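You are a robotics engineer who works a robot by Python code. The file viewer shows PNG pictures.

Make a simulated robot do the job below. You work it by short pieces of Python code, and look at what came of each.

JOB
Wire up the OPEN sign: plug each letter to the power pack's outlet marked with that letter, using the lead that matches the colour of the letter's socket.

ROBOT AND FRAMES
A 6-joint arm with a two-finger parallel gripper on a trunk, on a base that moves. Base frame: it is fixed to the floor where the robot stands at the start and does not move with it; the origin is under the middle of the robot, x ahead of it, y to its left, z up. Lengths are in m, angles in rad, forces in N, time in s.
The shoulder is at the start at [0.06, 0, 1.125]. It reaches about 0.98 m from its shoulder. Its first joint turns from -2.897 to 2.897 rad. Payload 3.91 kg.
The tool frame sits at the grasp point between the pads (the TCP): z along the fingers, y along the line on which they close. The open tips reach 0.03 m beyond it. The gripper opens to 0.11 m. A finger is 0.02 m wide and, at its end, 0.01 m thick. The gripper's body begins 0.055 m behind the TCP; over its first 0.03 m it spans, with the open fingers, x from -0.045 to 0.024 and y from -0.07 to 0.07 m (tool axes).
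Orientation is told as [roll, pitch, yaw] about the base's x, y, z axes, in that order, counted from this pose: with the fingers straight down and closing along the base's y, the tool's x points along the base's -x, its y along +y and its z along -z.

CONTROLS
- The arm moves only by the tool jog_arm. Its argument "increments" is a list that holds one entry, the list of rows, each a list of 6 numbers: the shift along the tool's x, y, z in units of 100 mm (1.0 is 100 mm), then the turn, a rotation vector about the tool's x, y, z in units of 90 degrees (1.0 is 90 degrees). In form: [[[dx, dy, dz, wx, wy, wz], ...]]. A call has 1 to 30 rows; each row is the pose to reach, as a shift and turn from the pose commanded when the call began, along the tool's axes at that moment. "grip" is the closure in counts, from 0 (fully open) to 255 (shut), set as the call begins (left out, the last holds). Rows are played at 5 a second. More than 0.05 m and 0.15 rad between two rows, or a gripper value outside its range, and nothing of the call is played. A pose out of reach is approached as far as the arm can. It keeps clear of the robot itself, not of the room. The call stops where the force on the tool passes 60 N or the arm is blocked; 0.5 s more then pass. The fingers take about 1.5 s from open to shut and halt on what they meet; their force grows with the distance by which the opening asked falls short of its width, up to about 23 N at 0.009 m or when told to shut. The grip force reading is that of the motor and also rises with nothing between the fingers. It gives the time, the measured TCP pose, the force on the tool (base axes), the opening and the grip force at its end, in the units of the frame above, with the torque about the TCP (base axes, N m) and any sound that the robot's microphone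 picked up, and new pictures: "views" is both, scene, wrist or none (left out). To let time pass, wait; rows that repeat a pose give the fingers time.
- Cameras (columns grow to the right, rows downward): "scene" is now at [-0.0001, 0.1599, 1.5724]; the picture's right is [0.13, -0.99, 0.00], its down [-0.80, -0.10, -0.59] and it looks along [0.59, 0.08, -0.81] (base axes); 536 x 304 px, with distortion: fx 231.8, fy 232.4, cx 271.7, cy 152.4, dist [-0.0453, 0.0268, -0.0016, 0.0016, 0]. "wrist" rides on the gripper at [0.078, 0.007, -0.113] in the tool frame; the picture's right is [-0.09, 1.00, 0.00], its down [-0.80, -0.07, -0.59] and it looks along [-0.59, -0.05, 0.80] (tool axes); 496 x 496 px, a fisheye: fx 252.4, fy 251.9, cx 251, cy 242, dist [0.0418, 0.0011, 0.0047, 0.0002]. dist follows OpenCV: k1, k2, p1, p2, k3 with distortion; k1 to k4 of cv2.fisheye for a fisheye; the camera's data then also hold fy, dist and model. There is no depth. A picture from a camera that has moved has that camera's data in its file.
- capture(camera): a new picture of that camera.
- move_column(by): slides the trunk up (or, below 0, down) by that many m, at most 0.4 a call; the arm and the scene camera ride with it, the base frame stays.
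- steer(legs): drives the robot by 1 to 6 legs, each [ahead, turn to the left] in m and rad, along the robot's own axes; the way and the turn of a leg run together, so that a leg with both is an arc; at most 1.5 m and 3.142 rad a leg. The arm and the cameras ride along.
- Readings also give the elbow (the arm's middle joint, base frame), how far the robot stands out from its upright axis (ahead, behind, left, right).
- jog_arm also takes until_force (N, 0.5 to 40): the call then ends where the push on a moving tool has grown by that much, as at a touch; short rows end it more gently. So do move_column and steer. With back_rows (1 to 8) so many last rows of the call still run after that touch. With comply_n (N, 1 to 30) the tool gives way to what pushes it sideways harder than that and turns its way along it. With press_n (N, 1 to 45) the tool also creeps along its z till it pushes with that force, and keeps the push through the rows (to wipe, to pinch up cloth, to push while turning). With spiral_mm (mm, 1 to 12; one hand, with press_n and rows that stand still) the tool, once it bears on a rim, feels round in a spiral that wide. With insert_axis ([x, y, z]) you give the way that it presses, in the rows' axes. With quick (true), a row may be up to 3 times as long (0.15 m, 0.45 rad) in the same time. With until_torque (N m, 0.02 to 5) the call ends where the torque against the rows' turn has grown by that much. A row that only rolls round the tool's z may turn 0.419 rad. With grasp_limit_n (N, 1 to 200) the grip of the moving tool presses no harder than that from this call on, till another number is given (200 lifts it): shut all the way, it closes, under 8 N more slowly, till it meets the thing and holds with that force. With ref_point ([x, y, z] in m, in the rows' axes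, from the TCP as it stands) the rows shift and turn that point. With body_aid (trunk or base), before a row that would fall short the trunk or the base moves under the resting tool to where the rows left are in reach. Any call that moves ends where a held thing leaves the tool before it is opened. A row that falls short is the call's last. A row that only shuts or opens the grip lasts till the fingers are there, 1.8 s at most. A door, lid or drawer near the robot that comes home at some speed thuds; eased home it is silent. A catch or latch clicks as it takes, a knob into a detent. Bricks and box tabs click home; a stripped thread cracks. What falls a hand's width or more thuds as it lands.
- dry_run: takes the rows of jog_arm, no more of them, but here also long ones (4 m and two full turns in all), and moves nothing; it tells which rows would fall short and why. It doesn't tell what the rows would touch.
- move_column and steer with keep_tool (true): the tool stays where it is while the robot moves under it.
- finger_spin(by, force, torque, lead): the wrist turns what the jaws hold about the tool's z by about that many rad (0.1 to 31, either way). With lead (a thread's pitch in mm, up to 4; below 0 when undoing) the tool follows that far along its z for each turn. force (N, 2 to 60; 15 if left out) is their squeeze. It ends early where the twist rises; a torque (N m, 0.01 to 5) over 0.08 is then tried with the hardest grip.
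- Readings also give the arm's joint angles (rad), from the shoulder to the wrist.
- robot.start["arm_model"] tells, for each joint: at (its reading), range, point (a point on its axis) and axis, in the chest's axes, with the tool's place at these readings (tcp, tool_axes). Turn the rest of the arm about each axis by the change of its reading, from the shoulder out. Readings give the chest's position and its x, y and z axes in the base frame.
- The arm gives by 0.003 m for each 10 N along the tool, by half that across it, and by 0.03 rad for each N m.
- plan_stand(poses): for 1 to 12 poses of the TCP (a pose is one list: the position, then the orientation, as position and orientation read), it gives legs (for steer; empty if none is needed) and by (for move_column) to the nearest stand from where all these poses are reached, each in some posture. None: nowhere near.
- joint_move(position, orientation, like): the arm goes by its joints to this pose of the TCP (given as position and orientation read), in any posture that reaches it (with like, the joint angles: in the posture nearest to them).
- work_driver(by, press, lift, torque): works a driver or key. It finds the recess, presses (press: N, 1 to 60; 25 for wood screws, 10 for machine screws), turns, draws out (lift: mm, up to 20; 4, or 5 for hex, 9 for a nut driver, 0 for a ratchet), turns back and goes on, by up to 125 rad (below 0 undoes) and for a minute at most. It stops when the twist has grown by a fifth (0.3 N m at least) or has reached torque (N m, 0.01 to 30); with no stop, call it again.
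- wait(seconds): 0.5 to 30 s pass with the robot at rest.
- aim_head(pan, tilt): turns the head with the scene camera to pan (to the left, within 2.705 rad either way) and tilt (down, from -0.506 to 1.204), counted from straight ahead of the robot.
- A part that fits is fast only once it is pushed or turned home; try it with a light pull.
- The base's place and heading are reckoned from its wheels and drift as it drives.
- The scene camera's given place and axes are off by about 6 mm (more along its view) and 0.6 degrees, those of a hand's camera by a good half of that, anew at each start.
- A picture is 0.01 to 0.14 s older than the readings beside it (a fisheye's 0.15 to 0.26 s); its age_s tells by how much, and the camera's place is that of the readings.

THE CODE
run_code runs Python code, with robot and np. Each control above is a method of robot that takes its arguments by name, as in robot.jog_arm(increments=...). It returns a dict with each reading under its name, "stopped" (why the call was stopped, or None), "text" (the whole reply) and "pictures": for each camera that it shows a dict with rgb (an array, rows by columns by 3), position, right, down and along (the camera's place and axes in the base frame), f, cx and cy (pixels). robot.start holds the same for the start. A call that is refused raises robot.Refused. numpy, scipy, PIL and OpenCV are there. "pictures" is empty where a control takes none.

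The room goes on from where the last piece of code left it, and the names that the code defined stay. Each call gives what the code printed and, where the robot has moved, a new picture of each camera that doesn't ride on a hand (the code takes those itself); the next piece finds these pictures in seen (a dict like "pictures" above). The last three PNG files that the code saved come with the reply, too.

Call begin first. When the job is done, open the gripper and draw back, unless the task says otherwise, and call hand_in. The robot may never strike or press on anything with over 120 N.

Request:
begin()

```text
The code runs in /workdir/runs/start0.
clock: 0.0
position: [0.4289, -0.022, 1.0563]
orientation: [-0.001, 0.0, -0.001]
ft_force: [-0.4, -0.4, -0.1]
ft_torque: [-0.01, -0.01, -0.01]
width: 0.1101
finger_force: 0.0
joint angles: [0.061, 0.15, 0.0, 2.272, 0.0, 0.719, -0.061]
elbow: [0.1571, -0.006, 1.5171]
trunk travel left (down, up): [-0.55, 0.06]
robot x, y, heading: [-0.0019, 0.0015, 0.003]
stands out: [0.478, 0.26, 0.263, 0.263]
chest position: [-0.0007, 0.0002, 1.1248]
chest axes: [[1.0, 0.0, -0.0001], [0.0, 1.0, 0.0], [0.0001, 0.0, 1.0]]
head pan, tilt: [0.129, 0.937]
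at 0 s; pictures: scene
```

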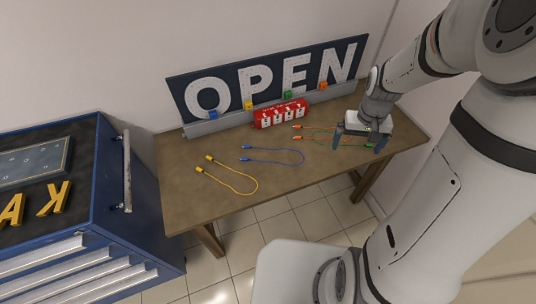

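```python
import numpy as np, cv2, json
from PIL import Image
print({k:v for k,v in robot.start.items() if k not in('pictures',)})
p=robot.start['pictures']['scene']
print({k:v for k,v in p.items() if k!='rgb'})
def save(rgb,name,scale=2,crop=None):
    im=Image.fromarray(rgb)
    if crop: im=im.crop(crop)
    im=im.resize((int(im.width*scale),int(im.height*scale)),Image.BICUBIC)
    im.save(name)
save(p['rgb'],'a.png',4,(140,20,440,250))
r=robot.capture(camera='wrist')
print(r.keys())
w=r['pictures']['wrist']
print({k:v for k,v in w.items() if k!='rgb'})
save(w['rgb'],'b.png',2)
```

```text
{'stopped': None, 'text': 'clock: 0.0\nposition: [0.4289, -0.022, 1.0563]\norientation: [-0.001, 0.0, -0.001]\nft_force: [-0.4, -0.4, -0.1]\nft_torque: [-0.01, -0.01, -0.01]\nwidth: 0.1101\nfinger_force: 0.0\njoint angles: [0.061, 0.15, 0.0, 2.272, 0.0, 0.719, -0.061]\nelbow: [0.1571, -0.006, 1.5171]\ntrunk travel left (down, up): [-0.55, 0.06]\nrobot x, y, heading: [-0.0019, 0.0015, 0.003]\nstands out: [0.478, 0.26, 0.263, 0.263]\nchest position: [-0.0007, 0.0002, 1.1248]\nchest axes: [[1.0, 0.0, -0.0001], [0.0, 1.0, 0.0], [0.0001, 0.0, 1.0]]\nhead pan, tilt: [0.129, 0.937]', 'clock': 0.0, 'position': [0.4289, -0.022, 1.0563], 'orientation': [-0.001, 0.0, -0.001], 'ft_force': [-0.4, -0.4, -0.1], 'ft_torque': [-0.01, -0.01, -0.01], 'width': 0.1101, 'finger_force': 0.0, 'joint angles': [0.061, 0.15, 0.0, 2.272, 0.0, 0.719, -0.061], 'elbow': [0.1571, -0.006, 1.5171], 'trunk travel left (down, up)': [-0.55, 0.06], 'robot x, y, heading': [-0.0019, 0.0015, 0.003], 'stands out': [0.478, 0.26, 0.263, 0.263], 'chest position': [-0.0007, 0.0002, 1.1248], 'chest axes': [[1.0, 0.0, -0.0001], [0.0, 1.0, 0.0], [0.0001, 0.0, 1.0]], 'head pan, tilt': [0.129, 0.937], 'arm_model': {'at': [0.06056, 0.15062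, 0.0, 2.2719, 0.0, 0.71908, -0.06056], 'range': [[-2.86234, 2.86234], [-1.46608, 2.05949], [0.0, 0.0], [0.03491, 2.56563], [-2.86234, 2.86234], [-2.00713, 2.00713], [-3.00197, 3.00197]], 'point': [[0.0599, 0.0, -0.1598], [0.0599, 0.0, 0.0002], [0.0779, -0.0011, 0.1188], [0.1571, -0.0059, 0.39], [0.2633, -0.0124, 0.3258], [0.4287, -0.0224, 0.1365], [0.4288, -0.0224, 0.0665]], 'axis': [[0.0001, 0.0, -1.0], [0.0606, 0.9982, 0.0], [0.0, 0.0, 0.0], [0.0606, 0.9982, 0.0], [0.6575, -0.0399, -0.7524], [0.0606, 0.9982, 0.0], [0.0001, 0.0, -1.0]], 'slides': [False, False, False, False, False, False, False], 'tcp': [0.4288, -0.0224, -0.0685], 'tool_axes': [[-1.0, 0.0, -0.0001], [0.0, 1.0, 0.0], [0.0001, 0.0, -1.0]]}}
{'position': array([-1.0000e-04,  1.5990e-01,  1.5724e+00]), 'right': array([ 0.1281, -0.9918,  0.    ]), 'down': array([-0.7994, -0.1033, -0.5918]), 'along': array([ 0.587 ,  0.0758, -0.8061]), 'f': 231.8, 'cx': 271.7, 'cy': 152.4, 'fy': 232.4, 'dist': array([-0.0453,  0.0268, -0.0016,  0.0016,  0.    ]), 'model': 'radial', 'age_s': 0.108}
dict_keys(['stopped', 'text', 'taken', 'pictures'])
{'position': array([ 0.3492, -0.0163,  1.1688]), 'right': array([ 0.0888,  0.996 , -0.    ]), 'down': array([ 0.8007, -0.0714,  0.5947]), 'along': array([ 0.5924, -0.0528, -0.8039]), 'f': 252.4, 'cx': 251.0, 'cy': 242.0, 'fy': 251.9, 'dist': array([0.0418, 0.0011, 0.0047, 0.0002]), 'model': 'fisheye', 'age_s': 0.192}
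at 0 s; pictures: a.png, b.png
```

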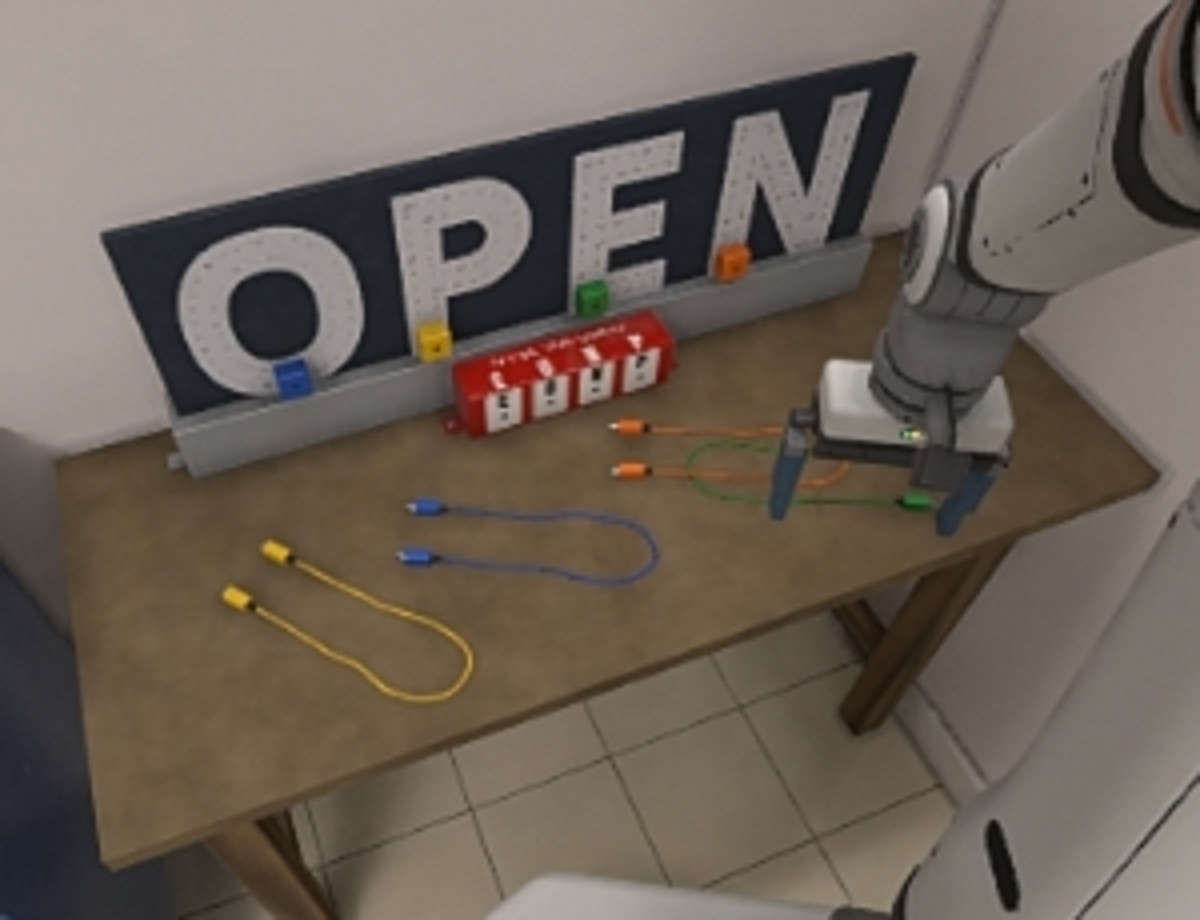

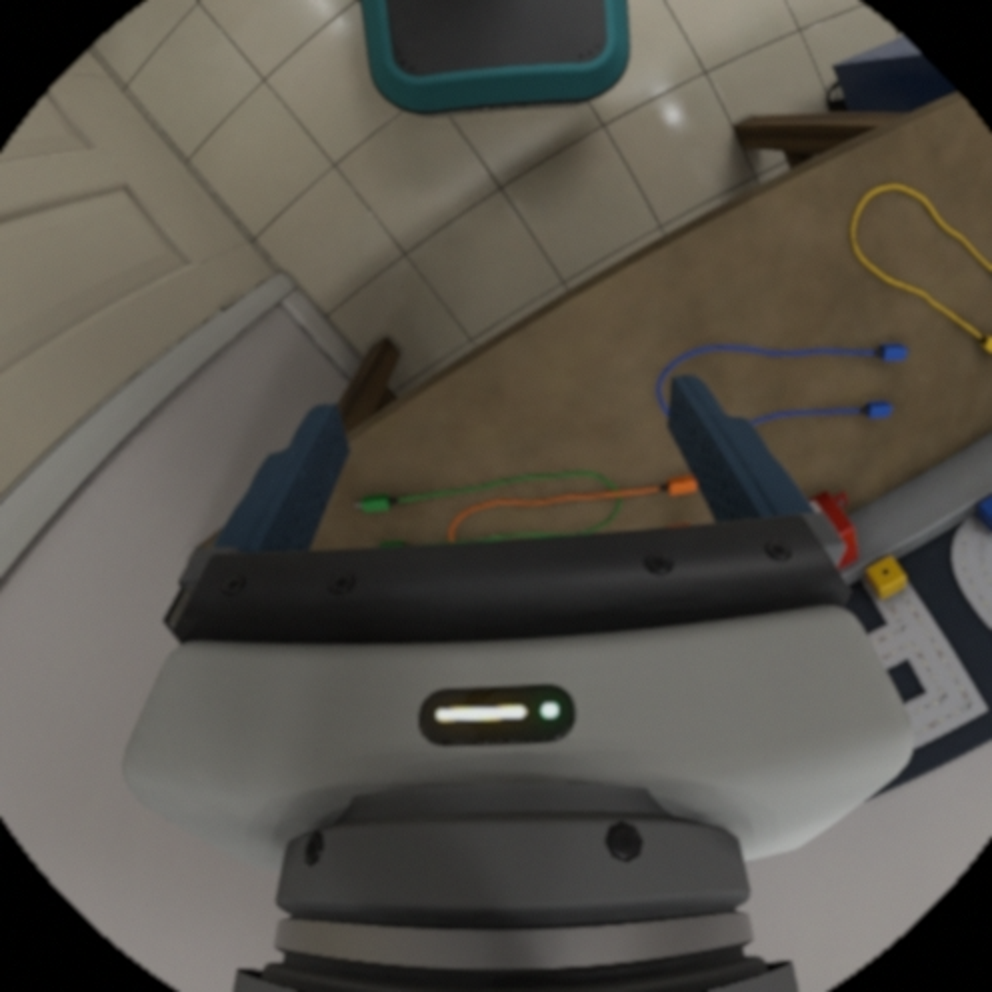

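```python
from scipy.spatial.transform import Rotation as Rot
np.set_printoptions(precision=4,suppress=True,linewidth=150)
R0=np.diag([-1.,1,-1])
def ori2R(o): return Rot.from_euler('xyz',o).as_matrix()@R0
def R2ori(R): return Rot.from_matrix(R@R0.T).as_euler('xyz')
def camR(c):
    M=np.array([c['right'],c['down'],c['along']]).T
    U,S,V=np.linalg.svd(M); return U@V
def K(c): return np.array([[c['f'],0,c['cx']],[0,c['fy'],c['cy']],[0,0,1.]])
def ray(c,uv):
    pt=np.array(uv,float).reshape(1,1,2)
    if c['model']=='fisheye':
        x=(uv[0]-c['cx'])/c['f'];y=(uv[1]-c['cy'])/c['fy'];td=np.hypot(x,y);k=c['dist'];t=td
        for _ in range(20):
            t=td/(1+k[0]*t**2+k[1]*t**4+k[2]*t**6+k[3]*t**8)
        d=np.array([np.sin(t)*x/max(td,1e-9),np.sin(t)*y/max(td,1e-9),np.cos(t)])
    else:
        n=cv2.undistortPoints(pt,K(c),np.array(c['dist'])).ravel(); d=np.array([n[0],n[1],1.])
    d=camR(c)@d; return np.array(c['position']),d/np.linalg.norm(d)
def proj(c,P):
    P=np.atleast_2d(P); X=(P-np.array(c['position']))@camR(c)
    if c['model']=='fisheye':
        r=np.hypot(X[:,0],X[:,1]);t=np.arctan2(r,X[:,2]);k=c['dist']
        td=t*(1+k[0]*t**2+k[1]*t**4+k[2]*t**6+k[3]*t**8)
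        uv=np.stack([c['f']*td*X[:,0]/np.maximum(r,1e-9)+c['cx'],c['fy']*td*X[:,1]/np.maximum(r,1e-9)+c['cy']],1)
    else:
        uv=cv2.projectPoints(X.reshape(-1,1,3),np.zeros(3),np.zeros(3),K(c),np.array(c['dist']))[0].reshape(-1,2)
    return uv
def onz(c,uv,z):
    o,d=ray(c,uv); return o+d*(z-o[2])/d[2]
def tri(obs):
    A=np.zeros((3,3));b=np.zeros(3)
    rs=[ray(c,uv) for c,uv in obs]
    for o,d in rs:
        M=np.eye(3)-np.outer(d,d);A+=M;b+=M@o
    P=np.linalg.solve(A,b)
    return P,[round(float(np.linalg.norm(np.cross(P-o,d))),4) for o,d in rs]
S0=p;W0=w
def s(x,y): return (140+(x+.5)/4-.5,20+(y+.5)/4-.5)
def ww(x,y): return ((x+.5)/2-.5,(y+.5)/2-.5)
for n,a,b in [('blue1',(416,556),(895,353)),('blue2',(425,507),(880,410)),('or1',(631,470),(682,486)),('gr',(916,501),(375,504)),('ysock',(436,346),(886,572))]:
    print(n,tri([(S0,s(*a)),(W0,ww(*b))]))
```

```text
blue1 (array([0.512 , 0.3399, 0.7957]), [0.0066, 0.0066])
blue2 (array([0.5757, 0.3438, 0.7934]), [0.0072, 0.0072])
or1 (array([0.6483, 0.1316, 0.7994]), [0.0079, 0.0079])
gr (array([ 0.4241, -0.0551,  1.0716]), [0.0001, 0.0001])
ysock (array([0.7248, 0.356 , 0.8794]), [0.0096, 0.0096])
at 0 s; pictures: none, as the robot has not moved
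```

```python
def ortho(c,z,xr,yr,res=0.001,name=None,grid=0.05):
    xs=np.arange(xr[1],xr[0],-res); ys=np.arange(yr[1],yr[0],-res)
    X,Y=np.meshgrid(xs,ys,indexing='ij')
    P=np.stack([X.ravel(),Y.ravel(),np.full(X.size,z)],1)
    uv=proj(c,P).reshape(X.shape+(2,)).astype(np.float32)
    im=cv2.remap(c['rgb'],uv[...,0],uv[...,1],cv2.INTER_CUBIC)
    im=np.ascontiguousarray(im)
    if grid:
        ov=im.copy()
        for x in np.arange(np.ceil(xr[0]/grid)*grid,xr[1],grid):
            i=int(round((xr[1]-x)/res)); cv2.line(ov,(0,i),(im.shape[1],i),(255,255,255),1); cv2.putText(im,'%.2f'%x,(2,i-2),0,0.4,(255,255,0),1); cv2.putText(ov,'%.2f'%x,(2,i-2),0,0.4,(255,255,0),1)
        for y in np.arange(np.ceil(yr[0]/grid)*grid,yr[1],grid):
            j=int(round((yr[1]-y)/res)); cv2.line(ov,(j,0),(j,im.shape[0]),(255,255,255),1); cv2.putText(im,'%.2f'%y,(j+2,12),0,0.4,(255,255,0),1); cv2.putText(ov,'%.2f'%y,(j+2,12),0,0.4,(255,255,0),1)
        im=cv2.addWeighted(im,0.8,ov,0.2,0)
    if name: Image.fromarray(im).save(name)
    return im
ortho(S0,0.785,(0.1,1.1),(-0.6,0.85),0.0011,'a.png',0.1);
```

```text
at 0 s; pictures: a.png
```

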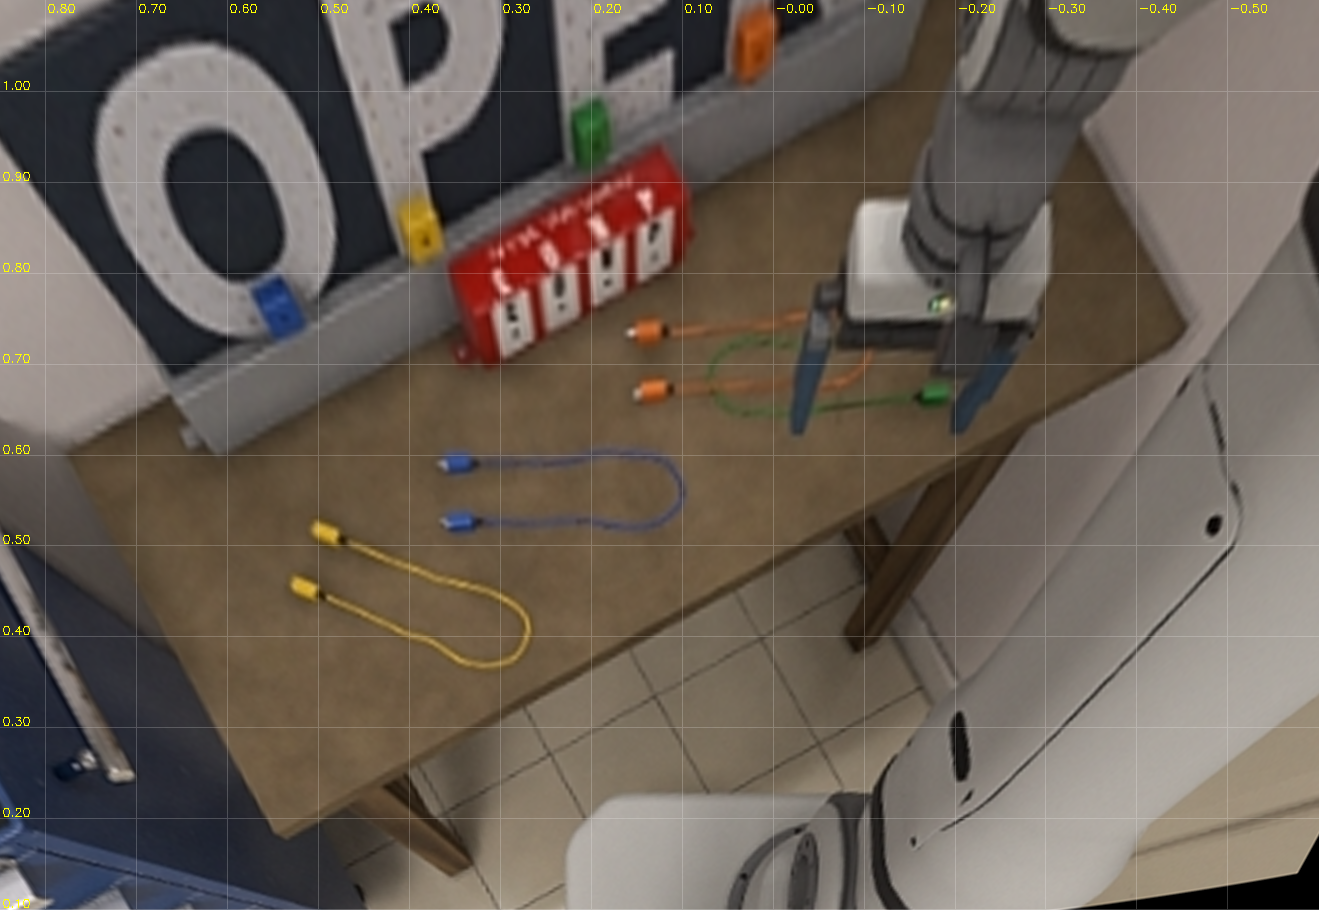

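```python
a=ortho(S0,0.0,(-0.5,1.3),(-1.0,1.0),0.003,None,0.2)
b=ortho(W0,0.0,(-0.5,1.3),(-1.0,1.0),0.003,None,0.2)
Image.fromarray(np.hstack([a,b])).save('a.png')
```

```text
at 0 s; pictures: a.png
```

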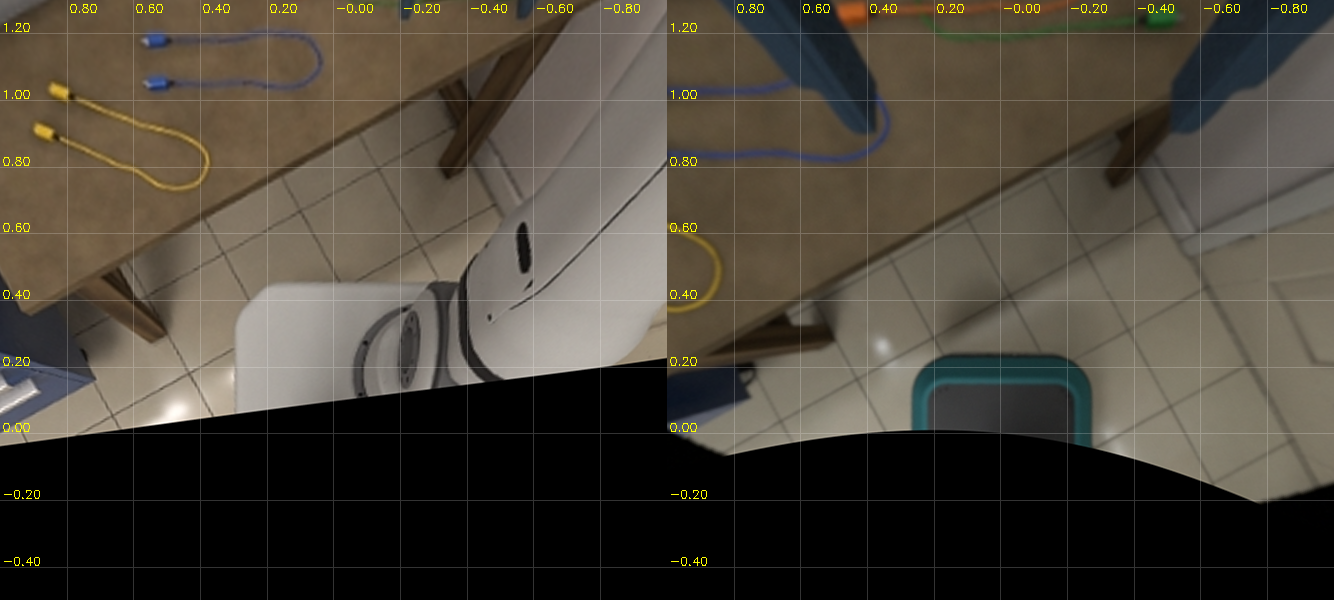

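```python
r=robot.steer(legs=[[0,-0.35],[0.17,0],[0,0.862]])
print(r['text'])
```

```text
clock: 5.7
position: [0.5541, 0.1135, 1.0556]
orientation: [0.0, 0.0, 0.494]
ft_force: [0.2, 0.6, -0.9]
ft_torque: [0.02, -0.04, 0.0]
width: 0.1101
finger_force: 0.1
joint angles: [0.059, 0.152, 0.0, 2.272, 0.0, 0.717, -0.059]
elbow: [0.3066, -0.0016, 1.5141]
trunk travel left (down, up): [-0.55, 0.06]
robot x, y, heading: [0.164, -0.0697, 0.495]
stands out: [0.479, 0.26, 0.263, 0.263]
chest position: [0.1674, -0.0705, 1.1252]
chest axes: [[0.8808, 0.4734, -0.0007], [-0.4734, 0.8808, 0.0002], [0.0008, 0.0001, 1.0]]
head pan, tilt: [0.129, 0.937]
at 6 s; pictures: scene
```

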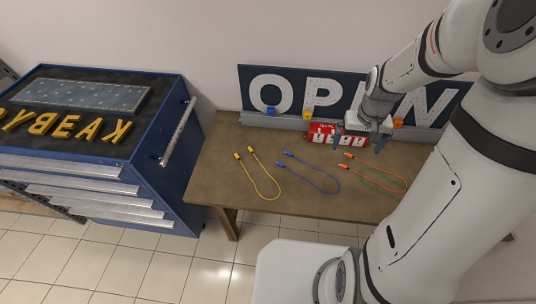

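```python
TH=0.495; OW=np.array([0.164,-0.0697,0.])
RW=Rot.from_euler('z',TH).as_matrix()
def b2w(P): return (np.array(P)-OW)@RW
def w2b(P): return RW@np.array(P)+OW
def camW(c):
    c=dict(c); c['position']=b2w(c['position'])
    for k in('right','down','along'): c[k]=np.array(c[k])@RW
    return c
ST={}
def upd(r):
    ST['p']=b2w(r['position']); ST['R']=RW.T@ori2R(r['orientation']); ST['r']=r
    ST['F']=np.array(r['ft_force'])@RW; ST['T']=np.array(r['ft_torque'])@RW
    return r
def show(tag=''):
    r=ST['r']
    extra=[l for l in r['text'].split('\n') if not l.startswith(('clock','position','orientation','ft_','width','finger_force','joint angles','elbow','trunk travel','robot x','stands out','chest','head pan'))]
    print(tag,'t',r['clock'],'p',ST['p'],'rpy',np.degrees(R2ori(ST['R'])).round(1),'F',ST['F'].round(1),'T',ST['T'].round(2),'w',r['width'],'ff',r['finger_force'],'q',np.round(r['joint angles'],2),'stop',r['stopped'],extra)
def RR(yaw=0,tilt=0,roll=0):
    # tilt>0: fingers lean forward (along the yaw direction); degrees
    return ori2R([np.radians(roll),-np.radians(tilt),np.radians(yaw)])
def rows_to(way,step=0.03,rstep=0.12,p0=None,Rs=None):
    p0=ST['p'] if p0 is None else p0; Rs=ST['R'] if Rs is None else Rs
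    rows=[];pa,Ra=p0,Rs
    for pb,Rb in way:
        pb=np.array(pb,float); Rb=Ra if Rb is None else Rb
        rv=Rot.from_matrix(Ra.T@Rb).as_rotvec()
        n=max(1,int(np.ceil(np.linalg.norm(pb-pa)/step)),int(np.ceil(np.linalg.norm(rv)/rstep)))
        for i in range(1,n+1):
            pi=pa+(pb-pa)*i/n; Ri=Ra@Rot.from_rotvec(rv*i/n).as_matrix()
            rows.append(list(Rs.T@(pi-p0)*10)+list(Rot.from_matrix(Rs.T@Ri).as_rotvec()/(np.pi/2)))
        pa,Ra=pb,Rb
    return [[float(x) for x in r] for r in rows]
def go(p,R=None,step=0.03,rstep=0.12,hold=0,quiet=False,**kw):
    p=np.array(p,float); R=ST['R'] if R is None else R
    for _ in range(6):
        rows=rows_to([(p,R)],step,rstep)
        more=len(rows)+hold>30
        rows=rows[:24] if more else rows+[rows[-1]]*hold
        r=upd(robot.jog_arm(increments=[rows],**kw))
        if r['stopped'] or not more: break
    if not quiet or r['stopped']: show()
    return r
def dry(way):
    r=robot.dry_run(increments=[rows_to(way,0.3,0.6)]); print(r['text'])
def wcap():
    return camW(robot.capture(camera='wrist')['pictures']['wrist'])
def scap():
    return camW(robot.capture(camera='scene')['pictures']['scene'])
def wsave(c,name,scale=2,crop=None):
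    # raw orientation, with pixel ticks
    crop=crop or (0,0,c['rgb'].shape[1],c['rgb'].shape[0])
    im=Image.fromarray(c['rgb']).crop(crop); im=im.resize((int(im.width*scale),int(im.height*scale)),Image.BICUBIC)
    im.save(name)
upd(r); show()
S1=camW(r['pictures']['scene'])
ortho(S1,0.785,(0.2,0.95),(-0.7,0.6),0.001,'a.png',0.1);
go([0.45,-0.03,1.03],RR(0,25))
W1=wcap(); wsave(W1,'b.png')
```

```text
t 5.7 p [ 0.4303 -0.0241  1.0556] rpy [ 0.   0.  -0.1] F [ 0.5  0.4 -0.9] T [-0.   -0.04  0.  ] w 0.1101 ff 0.1 q [ 0.06  0.15  0.    2.27  0.    0.72 -0.06] stop None []
 t 6.9 p [ 0.4494 -0.0298  1.0315] rpy [ -0.2 -25.    0.1] F [0.3 0.1 0.1] T [-0.03 -0.01 -0.02] w 0.1101 ff 0.1 q [ 0.09  0.12  0.    2.5   0.37  0.1  -0.46] stop None ["joints allow a turn about the tool's z of: [3.665, -2.618]"]
at 7 s; pictures: scene, a.png, b.png
```

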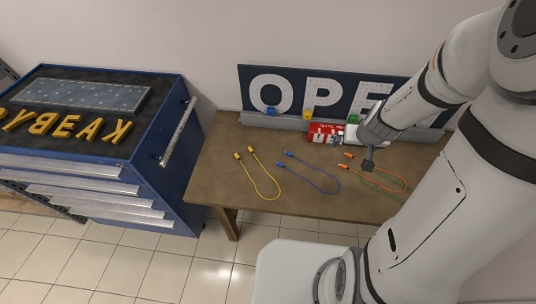

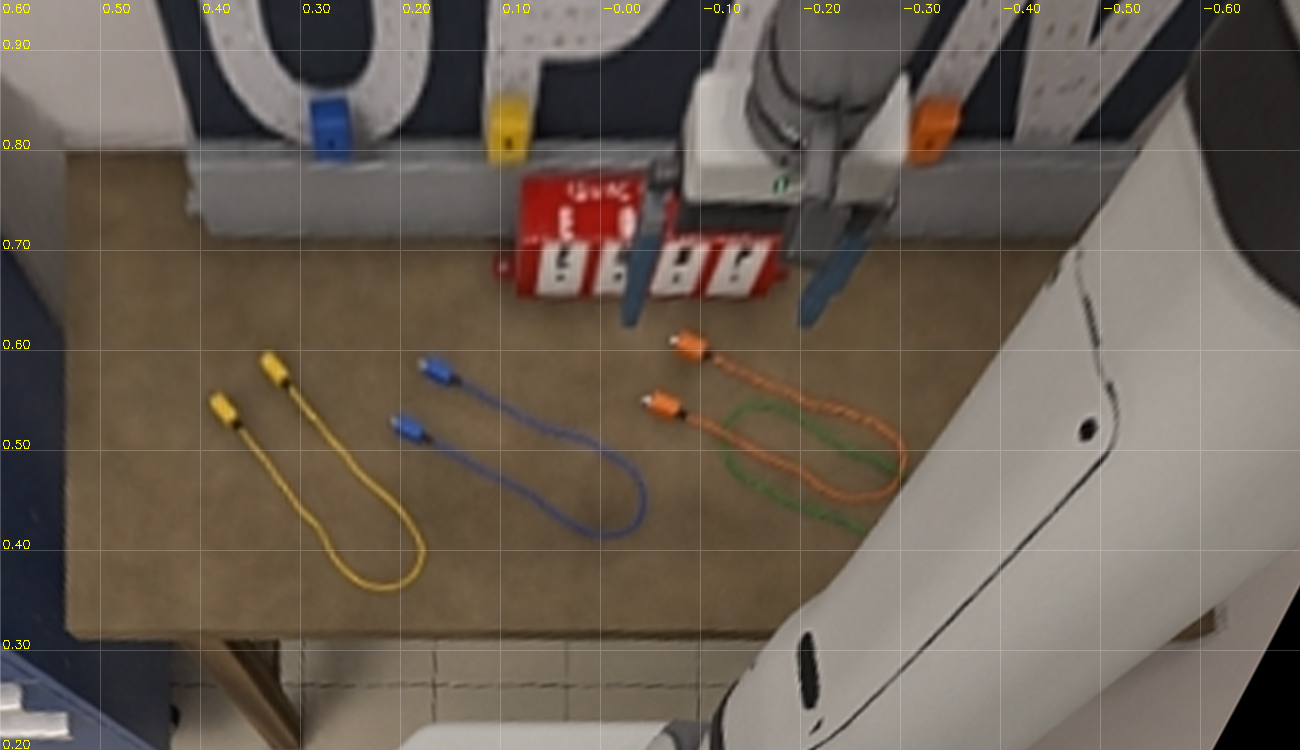

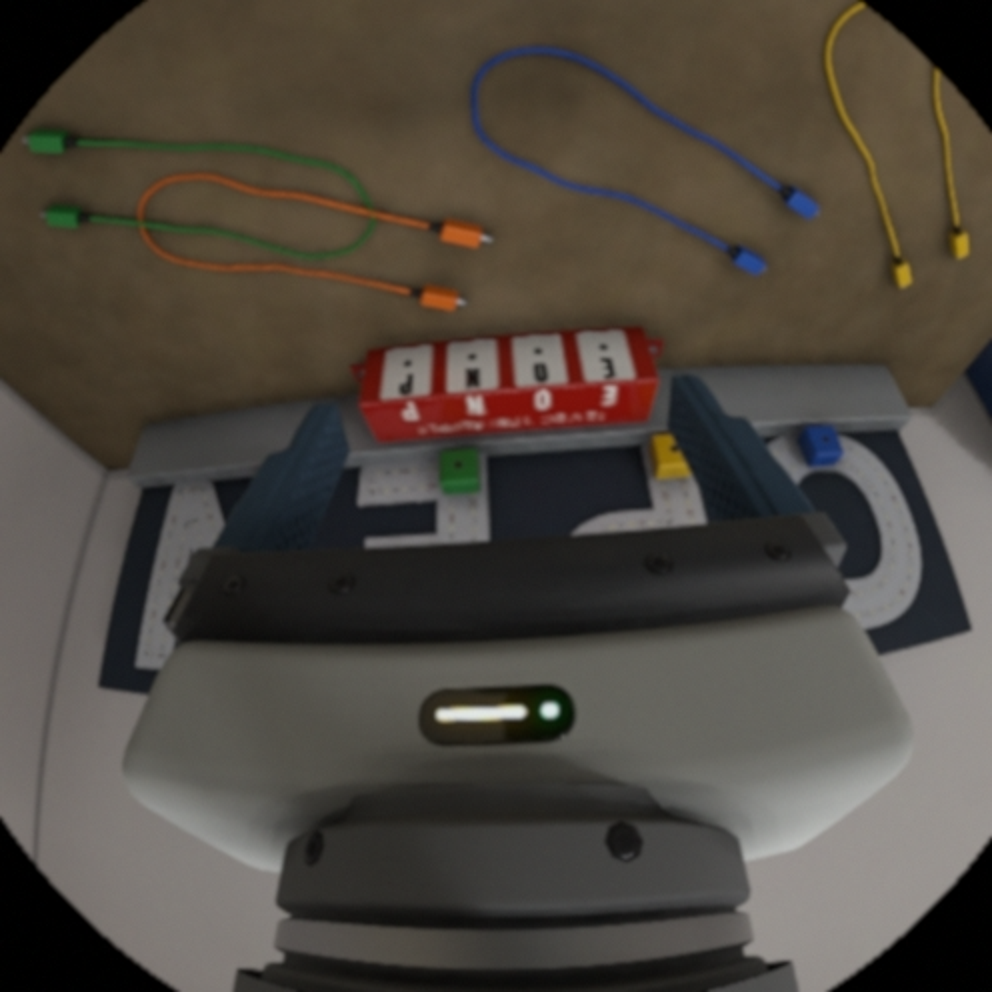

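```python
AM=robot.start['arm_model']
def fk(q,chz):
    R=np.eye(3);t=np.zeros(3);pts=[]
    for i in range(7):
        a=np.array(AM['axis'][i]);pt=np.array(AM['point'][i])
        pts.append(R@pt+t+[0,0,chz])
        if np.linalg.norm(a)<.5: continue
        Ri=Rot.from_rotvec(a/np.linalg.norm(a)*(q[i]-AM['at'][i])).as_matrix()
        t=t+R@(pt-Ri@pt);R=R@Ri
    return R@np.array(AM['tcp'])+t+[0.002,-0.002,chz],R@np.array(AM['tool_axes']).T,pts
from scipy.optimize import least_squares
def ik(p,R,chz,q0=None):
    q0=np.array(q0 if q0 is not None else [0,0.4,0,2.0,0,0.7,0.])
    def f(q):
        pp,Rr,_=fk(q,chz); return np.r_[pp-p,0.2*Rot.from_matrix(Rr.T@R).as_rotvec(),q[2]]
    s_=least_squares(f,q0); return s_.x.round(2),round(float(np.linalg.norm(s_.fun)),4)
print(fk(ST['r']['joint angles'],1.125)[0],ST['p'])
for chz in(1.125,0.95,0.85):
    print(chz)
    for n,pp,R in[('blueS',[.66,.26,.9],RR(0,25)),('orS',[.66,-.28,.9],RR(0,25)),('pack',[.61,0,.81],RR(0,25)),('yel',[.53,.36,.81],RR(35,25)),('blue',[.51,.18,.81],RR(62,25)),('or',[.53,-.07,.81],RR(65,25)),('gr',[.39,-.36,.81],RR(-115,25)),('up',[.5,0,.95],RR(0,25))]:
        print('  ',n,ik(np.array(pp),R,chz,[0,0.4,0,2.0,0,0.7,-R2ori(R)[2]]))
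```

```text
[ 0.4499 -0.03    1.0306] [ 0.4494 -0.0298  1.0315]
1.125
   blueS (array([-0.47,  0.85, -0.  ,  1.66, -0.69,  0.31,  1.1 ]), 0.0)
   orS (array([ 0.5 ,  0.86,  0.  ,  1.63,  0.67,  0.33, -1.1 ]), 0.0)
   pack (array([-0.  ,  0.9 ,  0.  ,  2.  ,  0.01, -0.19, -0.01]), 0.0)
   yel (array([-0.67,  0.94, -0.  ,  1.86,  0.25, -0.09, -0.2 ]), 0.0)
   blue (array([-0.25,  0.86, -0.  ,  2.13, -1.13, -0.35,  0.32]), 0.0)
   or (array([ 0.33,  0.89, -0.  ,  2.02,  1.2 ,  0.47, -2.62]), 0.0)
   gr (array([ 0.65,  0.89, -0.  ,  2.01, -1.28,  0.45,  2.58]), 0.0)
   up (array([-0.01,  0.42,  0.  ,  2.4 ,  0.02, -0.11, -0.02]), 0.0)
0.95
   blueS (array([-0.47,  0.57,  0.  ,  1.6 , -0.35,  0.6 ,  0.73]), 0.0)
   orS (array([ 0.5 ,  0.59,  0.  ,  1.57,  0.36,  0.62, -0.75]), 0.0)
   pack (array([-0.  ,  0.5 , -0.  ,  2.05, -0.01,  0.15,  0.02]), 0.0)
   yel (array([-0.67,  0.57, -0.  ,  1.91, -0.11,  0.22,  0.15]), 0.0)
   blue (array([-0.25,  0.43, -0.  ,  2.18,  0.98,  0.38, -1.73]), 0.0)
   or (array([ 0.33,  0.49,  0.  ,  2.07,  0.74,  0.67, -2.08]), 0.0)
   gr (array([ 0.65,  0.5 ,  0.  ,  2.06, -0.77,  0.63,  2.  ]), 0.0)
   up (array([-0.01,  0.02, -0.  ,  2.26, -0.01,  0.42,  0.01]), 0.0)
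0.85
   blueS (array([-0.47,  0.48, -0.  ,  1.48, -0.27,  0.81,  0.62]), 0.0)
   orS (array([ 0.5 ,  0.5 ,  0.  ,  1.44,  0.28,  0.83, -0.65]), 0.0)
   pack (array([-0.  ,  0.32, -0.  ,  1.99, -0.  ,  0.39,  0.01]), 0.0)
   yel (array([-0.67,  0.41, -0.  ,  1.84, -0.05,  0.45,  0.1 ]), 0.0)
   blue (array([-0.25,  0.24,  0.  ,  2.11,  0.61,  0.57, -1.32]), 0.0)
   or (array([ 0.33,  0.31, -0.  ,  2.01,  0.59,  0.86, -1.86]), 0.0)
   gr (array([ 0.65,  0.32, -0.  ,  1.99, -0.6 ,  0.82,  1.77]), 0.0)
   up (array([-0.01, -0.1 , -0.  ,  2.09, -0.  ,  0.72,  0.01]), 0.0)
at 7 s; pictures: none, as the robot has not moved
```

```python
go([0.48,-0.01,1.03],RR(0,15))
r=upd(robot.move_column(by=-0.26,keep_tool=True)); show(); print(r['chest position'],r['elbow'])
r=upd(robot.aim_head(pan=-0.1,tilt=0.7))
go([0.57,0.0,0.90],RR(0,25))
W2=wcap(); wsave(W2,'b.png')
```

```text
t 7.7 p [ 0.4801 -0.011   1.0288] rpy [  0.2 -14.9   0. ] F [-0.3  0.1 -0.2] T [0. 0. 0.] w 0.1101 ff 0.1 q [ 0.02  0.22  0.    2.31  0.03  0.36 -0.05] stop None ["joints allow a turn about the tool's z of: [2.967, -2.967]"]
 t 11.9 p [ 0.4806 -0.0097  1.0312] rpy [  0.2 -15.   -0. ] F [-0.6  0.4 -0.4] T [ 0.   -0.01 -0.02] w 0.1101 ff 0.0 q [ 0.02 -0.1   0.    1.88  0.01  1.1  -0.03] stop None []
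[0.1667, -0.0711, 0.8661] [0.2158, -0.0445, 1.2664]
 t 14.9 p [ 0.5707 -0.0004  0.9013] rpy [ -0.1 -25.2   0. ] F [ 0.2  0.8 -0.1] T [ 0.    0.02 -0.01] w 0.1101 ff 0.1 q [-0.01  0.14  0.    2.01 -0.01  0.55  0.01] stop None ["joints allow a turn about the tool's z of: [2.967, -2.967]"]
at 15 s; pictures: scene, b.png
```

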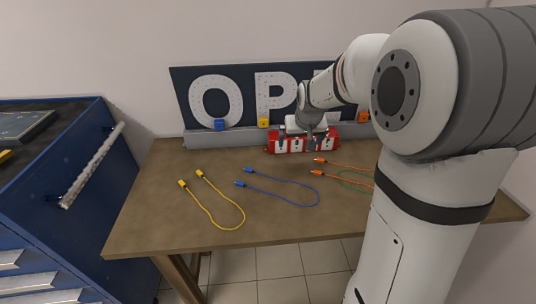

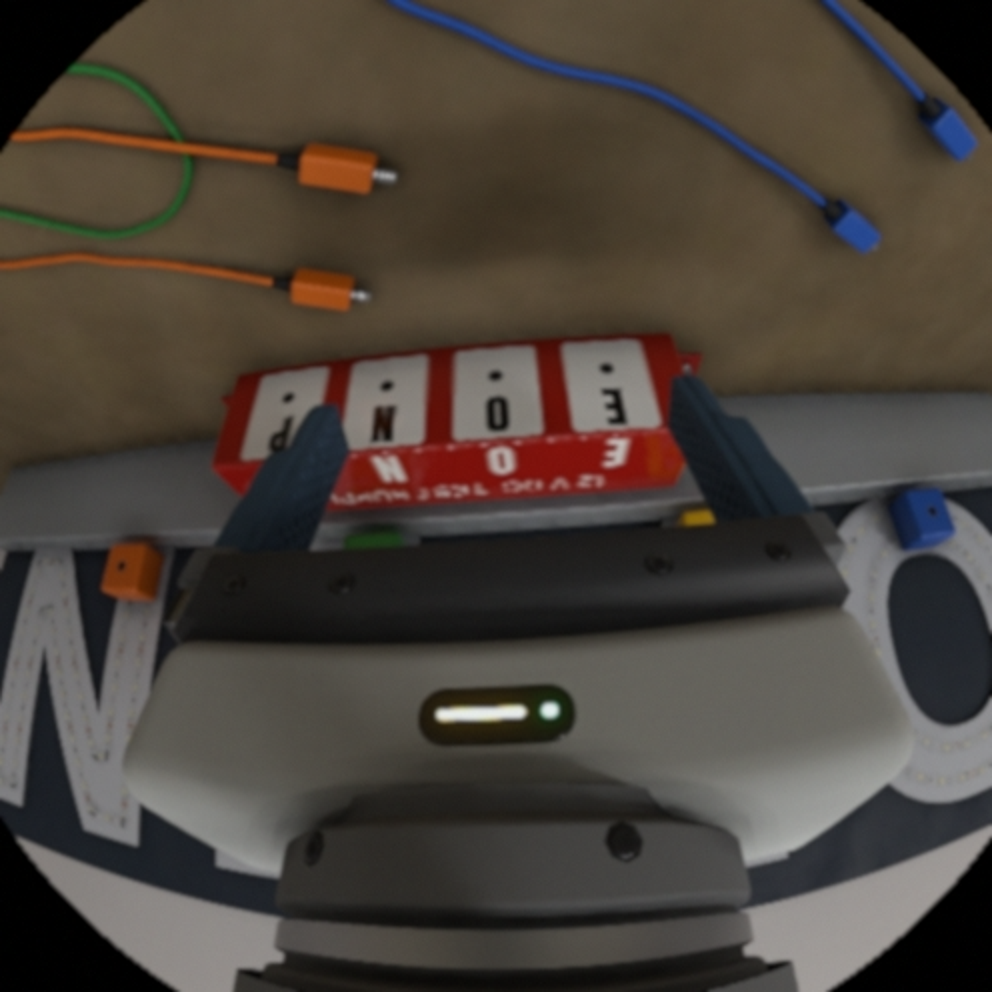

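```python
VIEWS=[]
def view(store=True):
    import time
    r=upd(robot.wait(seconds=0.5))
    c=wcap(); c['tp']=ST['p'].copy(); c['tR']=ST['R'].copy()
    if store: VIEWS.append(c)
    return c
for n,a,b in [('E',(603,347),(606,368)),('O',(538,351),(496,375)),('N',(472,357),(387,385)),('P',(408,364),(288,397)),('blue',(825,438),(932,511)),('pack tl',(657,376),(680,428)),('pack tr',(361,403),(215,467)),('pack bl',(641,327),(671,334)),('or1',(462,233),(338,167))]:
    print(n,tri([(W1,ww(*a)),(W2,ww(*b))]))
c=view()
print(c['tR'].T@(c['position']-c['tp']), c['tR'].T@camR(c))
```

```text
E (array([0.6321, 0.0455, 0.8129]), [0.0023, 0.0023])
O (array([ 0.6751, -0.0076,  0.7739]), [0.0011, 0.0011])
N (array([ 0.6619, -0.0679,  0.7862]), [0.0002, 0.0002])
P (array([ 0.654 , -0.1243,  0.7938]), [0.0003, 0.0003])
blue (array([0.6839, 0.2465, 0.8811]), [0.0002, 0.0002])
pack tl (array([0.6338, 0.0791, 0.847 ]), [0.0026, 0.0026])
pack tr (array([ 0.6524, -0.1618,  0.836 ]), [0.001, 0.001])
pack bl (array([0.5776, 0.0611, 0.8463]), [0.0008, 0.0008])
or1 (array([ 0.5373, -0.0588,  0.7747]), [0.0014, 0.0014])
[ 0.0793  0.008  -0.1124] [[-0.0873 -0.8007 -0.5927]
 [ 0.9962 -0.07   -0.0521]
 [ 0.0002 -0.595   0.8037]]
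at 15 s; pictures: scene
```

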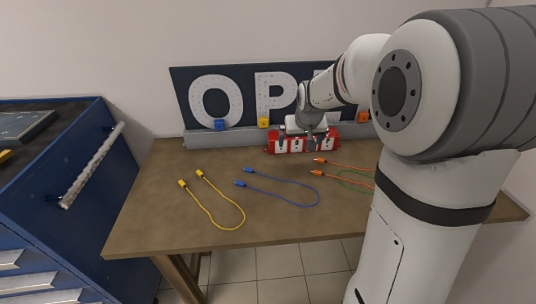

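```python
poses=[([0.58,0.12,0.92],RR(-15,28)),([0.60,0.25,0.93],RR(0,30)),([0.59,0.2,0.92],RR(30,25)),([0.59,0.10,0.94],RR(0,30)),([0.58,-0.10,0.93],RR(20,28)),([0.60,-0.27,0.93],RR(0,30)),([0.59,-0.2,0.92],RR(-30,25)),([0.58,-0.07,0.88],RR(0,20))]
for pp,R in poses:
    r=go(pp,R)
    if r['stopped']: break
    c=view(); print(c['tR'].T@(c['position']-c['tp']), Rot.from_matrix(c['tR'].T@camR(c)).as_rotvec())
def mont(cs,name,cols=3,crop=(0,60,496,290),scale=1.0):
    ims=[np.array(Image.fromarray(c['rgb']).crop(crop).resize((int((crop[2]-crop[0])*scale),int((crop[3]-crop[1])*scale)),Image.BICUBIC)) for c in cs]
    while len(ims)%cols: ims.append(ims[0]*0)
    Image.fromarray(np.vstack([np.hstack(ims[i:i+cols]) for i in range(0,len(ims),cols)])).save(name)
mont(VIEWS,'a.png',3,(0,20,496,320))
```

```text
t 16.8 p [0.5791 0.1207 0.9209] rpy [ -0.1 -28.2 -14.9] F [-0.5  0.3  1. ] T [-0.04  0.01  0.01] w 0.1101 ff 0.0 q [-0.34  0.18  0.    1.91 -0.44  0.68  0.89] stop None ["joints allow a turn about the tool's z of: [2.094, -3.84]"]
[ 0.0791  0.0064 -0.1122] [-0.4812 -0.5287  1.5993]
 t 18.7 p [0.6013 0.2496 0.9288] rpy [ -0.  -29.6  -0.1] F [-1.2  0.9  0.1] T [-0.01  0.02  0.01] w 0.1101 ff 0.1 q [-0.52  0.31  0.    1.72 -0.39  0.7   0.77] stop None ["joints allow a turn about the tool's z of: [2.094, -3.665]"]
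[ 0.0795  0.0059 -0.1127] [-0.4808 -0.5257  1.5983]
 t 20.7 p [0.5893 0.2008 0.9201] rpy [ -0.1 -25.3  29.9] F [ 0.  -0.1 -0.6] T [ 0.01 -0.02 -0.02] w 0.1101 ff 0.1 q [-0.34  0.25  0.    1.81  0.13  0.65 -0.28] stop None ["joints allow a turn about the tool's z of: [3.142, -2.618]"]
[ 0.0783  0.0072 -0.1129] [-0.4821 -0.5256  1.5981]
 t 22.6 p [0.5913 0.1021 0.9389] rpy [ -0.2 -30.1   0. ] F [0.  0.  0.7] T [-0.01  0.03  0.  ] w 0.1101 ff 0.0 q [-0.24  0.14  0.    1.92 -0.22  0.59  0.39] stop None ["joints allow a turn about the tool's z of: [2.618, -3.316]"]
[ 0.0798  0.0066 -0.1133] [-0.4803 -0.5277  1.5995]
 t 25.0 p [ 0.5772 -0.1024  0.9308] rpy [  0.3 -28.1  19.7] F [ 0.8 -0.3 -0.4] T [-0.   -0.01  0.04] w 0.1101 ff 0.1 q [ 0.3   0.17  0.    1.9   0.45  0.73 -0.93] stop None ["joints allow a turn about the tool's z of: [3.84, -2.094]"]
[ 0.0784  0.0062 -0.1127] [-0.4812 -0.527   1.5979]
 t 27.1 p [ 0.6009 -0.2702  0.9311] rpy [  0.4 -29.9  -0.1] F [-0.4 -0.   0. ] T [-0.04 -0.    0.03] w 0.1101 ff 0.1 q [ 0.55  0.32  0.    1.69  0.42  0.72 -0.81] stop None ["joints allow a turn about the tool's z of: [3.84, -2.094]"]
[ 0.0795  0.0077 -0.1123] [-0.479  -0.5239  1.5985]
 t 29.0 p [ 0.592  -0.1984  0.9196] rpy [ -0.4 -25.4 -30.1] F [-0.2  0.3  0.7] T [ 0.02 -0.    0.01] w 0.1101 ff 0.1 q [ 0.32  0.25  0.    1.82 -0.16  0.65  0.31] stop None ["joints allow a turn about the tool's z of: [2.618, -3.316]"]
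[ 0.0796  0.0051 -0.1133] [-0.4817 -0.5244  1.5974]
 t 30.9 p [ 0.5768 -0.0701  0.8799] rpy [  0.2 -20.2   0.3] F [1.1 0.8 0. ] T [-0.03 -0.01 -0.02] w 0.1101 ff 0.1 q [ 0.15  0.22  0.    1.95  0.1   0.63 -0.23] stop None ["joints allow a turn about the tool's z of: [3.142, -2.793]"]
[ 0.0787  0.006  -0.1126] [-0.482  -0.5251  1.5959]
at 31 s; pictures: scene, a.png
```

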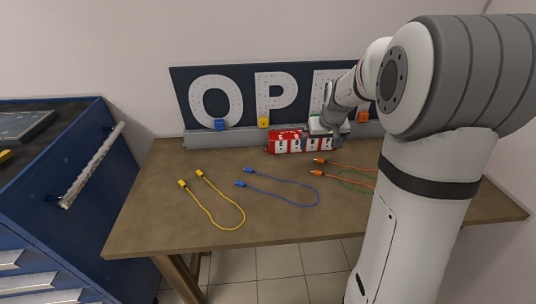

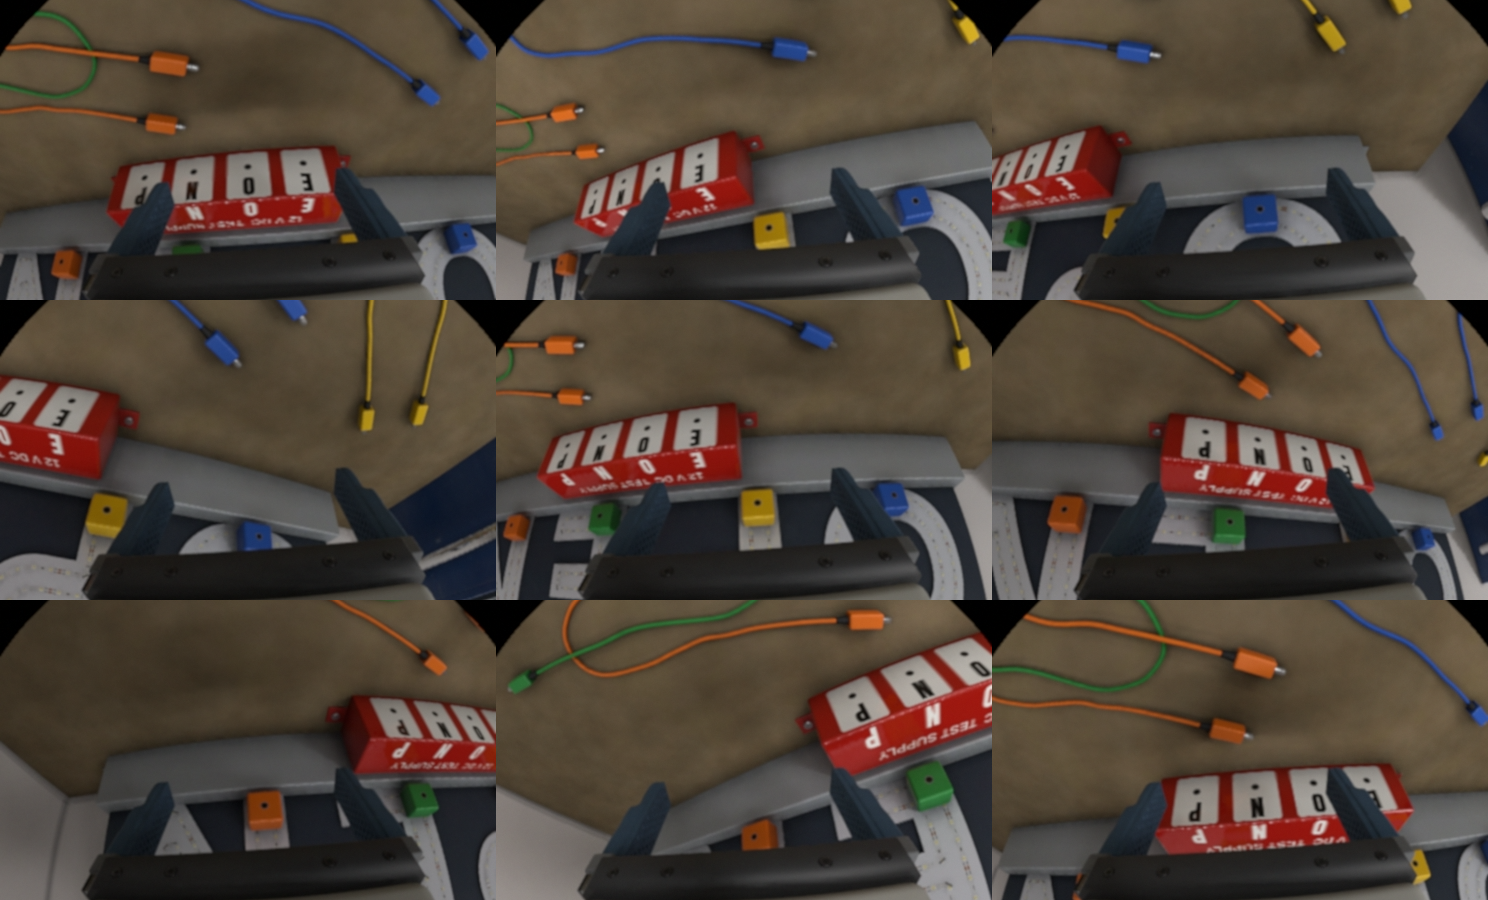

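```python
def blob(c,uv,rad=4):
    g=c['rgb'].astype(float).max(2)
    g=cv2.GaussianBlur(g,(0,0),0.7)
    x,y=int(round(uv[0])),int(round(uv[1]))
    sub=g[y-2:y+3,x-2:x+3]; i,j=np.unravel_index(sub.argmin(),sub.shape); x+=j-2;y+=i-2
    sub=g[y-rad:y+rad+1,x-rad:x+rad+1]; lo=sub.min(); bg=np.percentile(sub,65)
    wgt=np.clip((lo+0.6*(bg-lo))-sub,0,None)
    from scipy import ndimage as ni
    lab,n=ni.label(wgt>0); wgt=wgt*(lab==lab[rad,rad])
    yy,xx=np.mgrid[-rad:rad+1,-rad:rad+1]
    return np.array([x+(wgt*xx).sum()/wgt.sum(),y+(wgt*yy).sum()/wgt.sum()])
M={0:dict(E=(303,164),O=(248,167),N=(193,172),P=(144,178),b=(466,235),o=(61,263)),
1:dict(E=(700,155),O=(655,173),N=(620,187),y=(769,228),b=(915,200)),
2:dict(E=(1068,149),O=(1031,160),b=(1259,209),g=(1012,232)),
3:dict(E=(76,403),O=(21,395),y=(107,510),b=(257,535)),
4:dict(E=(697,420),O=(645,428),N=(602,436),P=(568,444),y=(757,502),b=(895,494),g=(601,515),o=(512,526)),
5:dict(P=(1205,432),N=(1257,439),O=(1305,447),g=(1229,521),o=(1065,510)),
6:dict(P=(403,714),N=(440,719),O=(470,724),o=(264,805),g=(422,796)),
7:dict(P=(852,696),N=(911,672),O=(961,654),g=(929,779),o=(756,837)),
8:dict(P=(1198,791),N=(1256,787),O=(1318,784))}
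OBS=[]
for i,d in M.items():
    for k,(x,y) in d.items():
        uv=blob(VIEWS[i],(x-496*(i%3),y-300*(i//3)+20)); OBS.append((i,k,uv))
names=['E','O','N','P','b','y','g','o']
for k in names: print(k,tri([(VIEWS[i],uv) for i,kk,uv in OBS if kk==k]))
def corr(c,x):
    c2=dict(c); Rc=camR(c)
    c2['position']=c['position']+Rc@x[:3]; Rn=Rc@Rot.from_rotvec(x[3:6]).as_matrix()
    c2['right'],c2['down'],c2['along']=Rn.T; return c2
P0=np.array([tri([(VIEWS[i],uv) for i,kk,uv in OBS if kk==k])[0] for k in names])
def res(x):
    cs=[corr(c,x[:6]) for c in VIEWS]; P=x[6:].reshape(-1,3)
    return np.r_[np.concatenate([proj(cs[i],P[names.index(k)])[0]-uv for i,k,uv in OBS])/0.4,x[:3]/0.003,x[3:6]/0.006]
sol=least_squares(res,np.r_[np.zeros(6),P0.ravel()],x_scale=0.001)
print(sol.x[:6],np.sqrt(np.mean(sol.fun[:-6]**2))*0.4); print(sol.x[6:].reshape(-1,3))
print(np.sqrt(np.diag(np.linalg.inv(sol.jac.T@sol.jac))))
print((sol.fun[:-6]*0.4).round(1))
```

```text
code11:12: RuntimeWarning: invalid value encountered in scalar divide
  return np.array([x+(wgt*xx).sum()/wgt.sum(),y+(wgt*yy).sum()/wgt.sum()])
E (array([0.6423, 0.0503, 0.8027]), [0.0003, 0.0012, 0.0001, 0.0012, 0.0006])
O (array([nan, nan, nan]), [nan, nan, nan, nan, nan, nan, nan, nan, nan])
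N (array([nan, nan, nan]), [nan, nan, nan, nan, nan, nan, nan])
P (array([nan, nan, nan]), [nan, nan, nan, nan, nan, nan])
b (array([0.697 , 0.2598, 0.8751]), [0.0006, 0.0012, 0.0002, 0.0013, 0.0009])
y (array([0.6915, 0.1064, 0.878 ]), [0.0009, 0.0015, 0.0009])
g (array([ 0.6968, -0.0829,  0.8746]), [0.0008, 0.001, 0.0007, 0.0013, 0.0011])
o (array([ 0.6963, -0.2614,  0.875 ]), [0.001, 0.0005, 0.0009, 0.0013, 0.0012])
Traceback (most recent call last):
  File "code11", line 36, in <module>
    sol=least_squares(res,np.r_[np.zeros(6),P0.ravel()],x_scale=0.001)
ValueError: Initial guess is outside of provided bounds
at 31 s; pictures: none, as the robot has not moved
```

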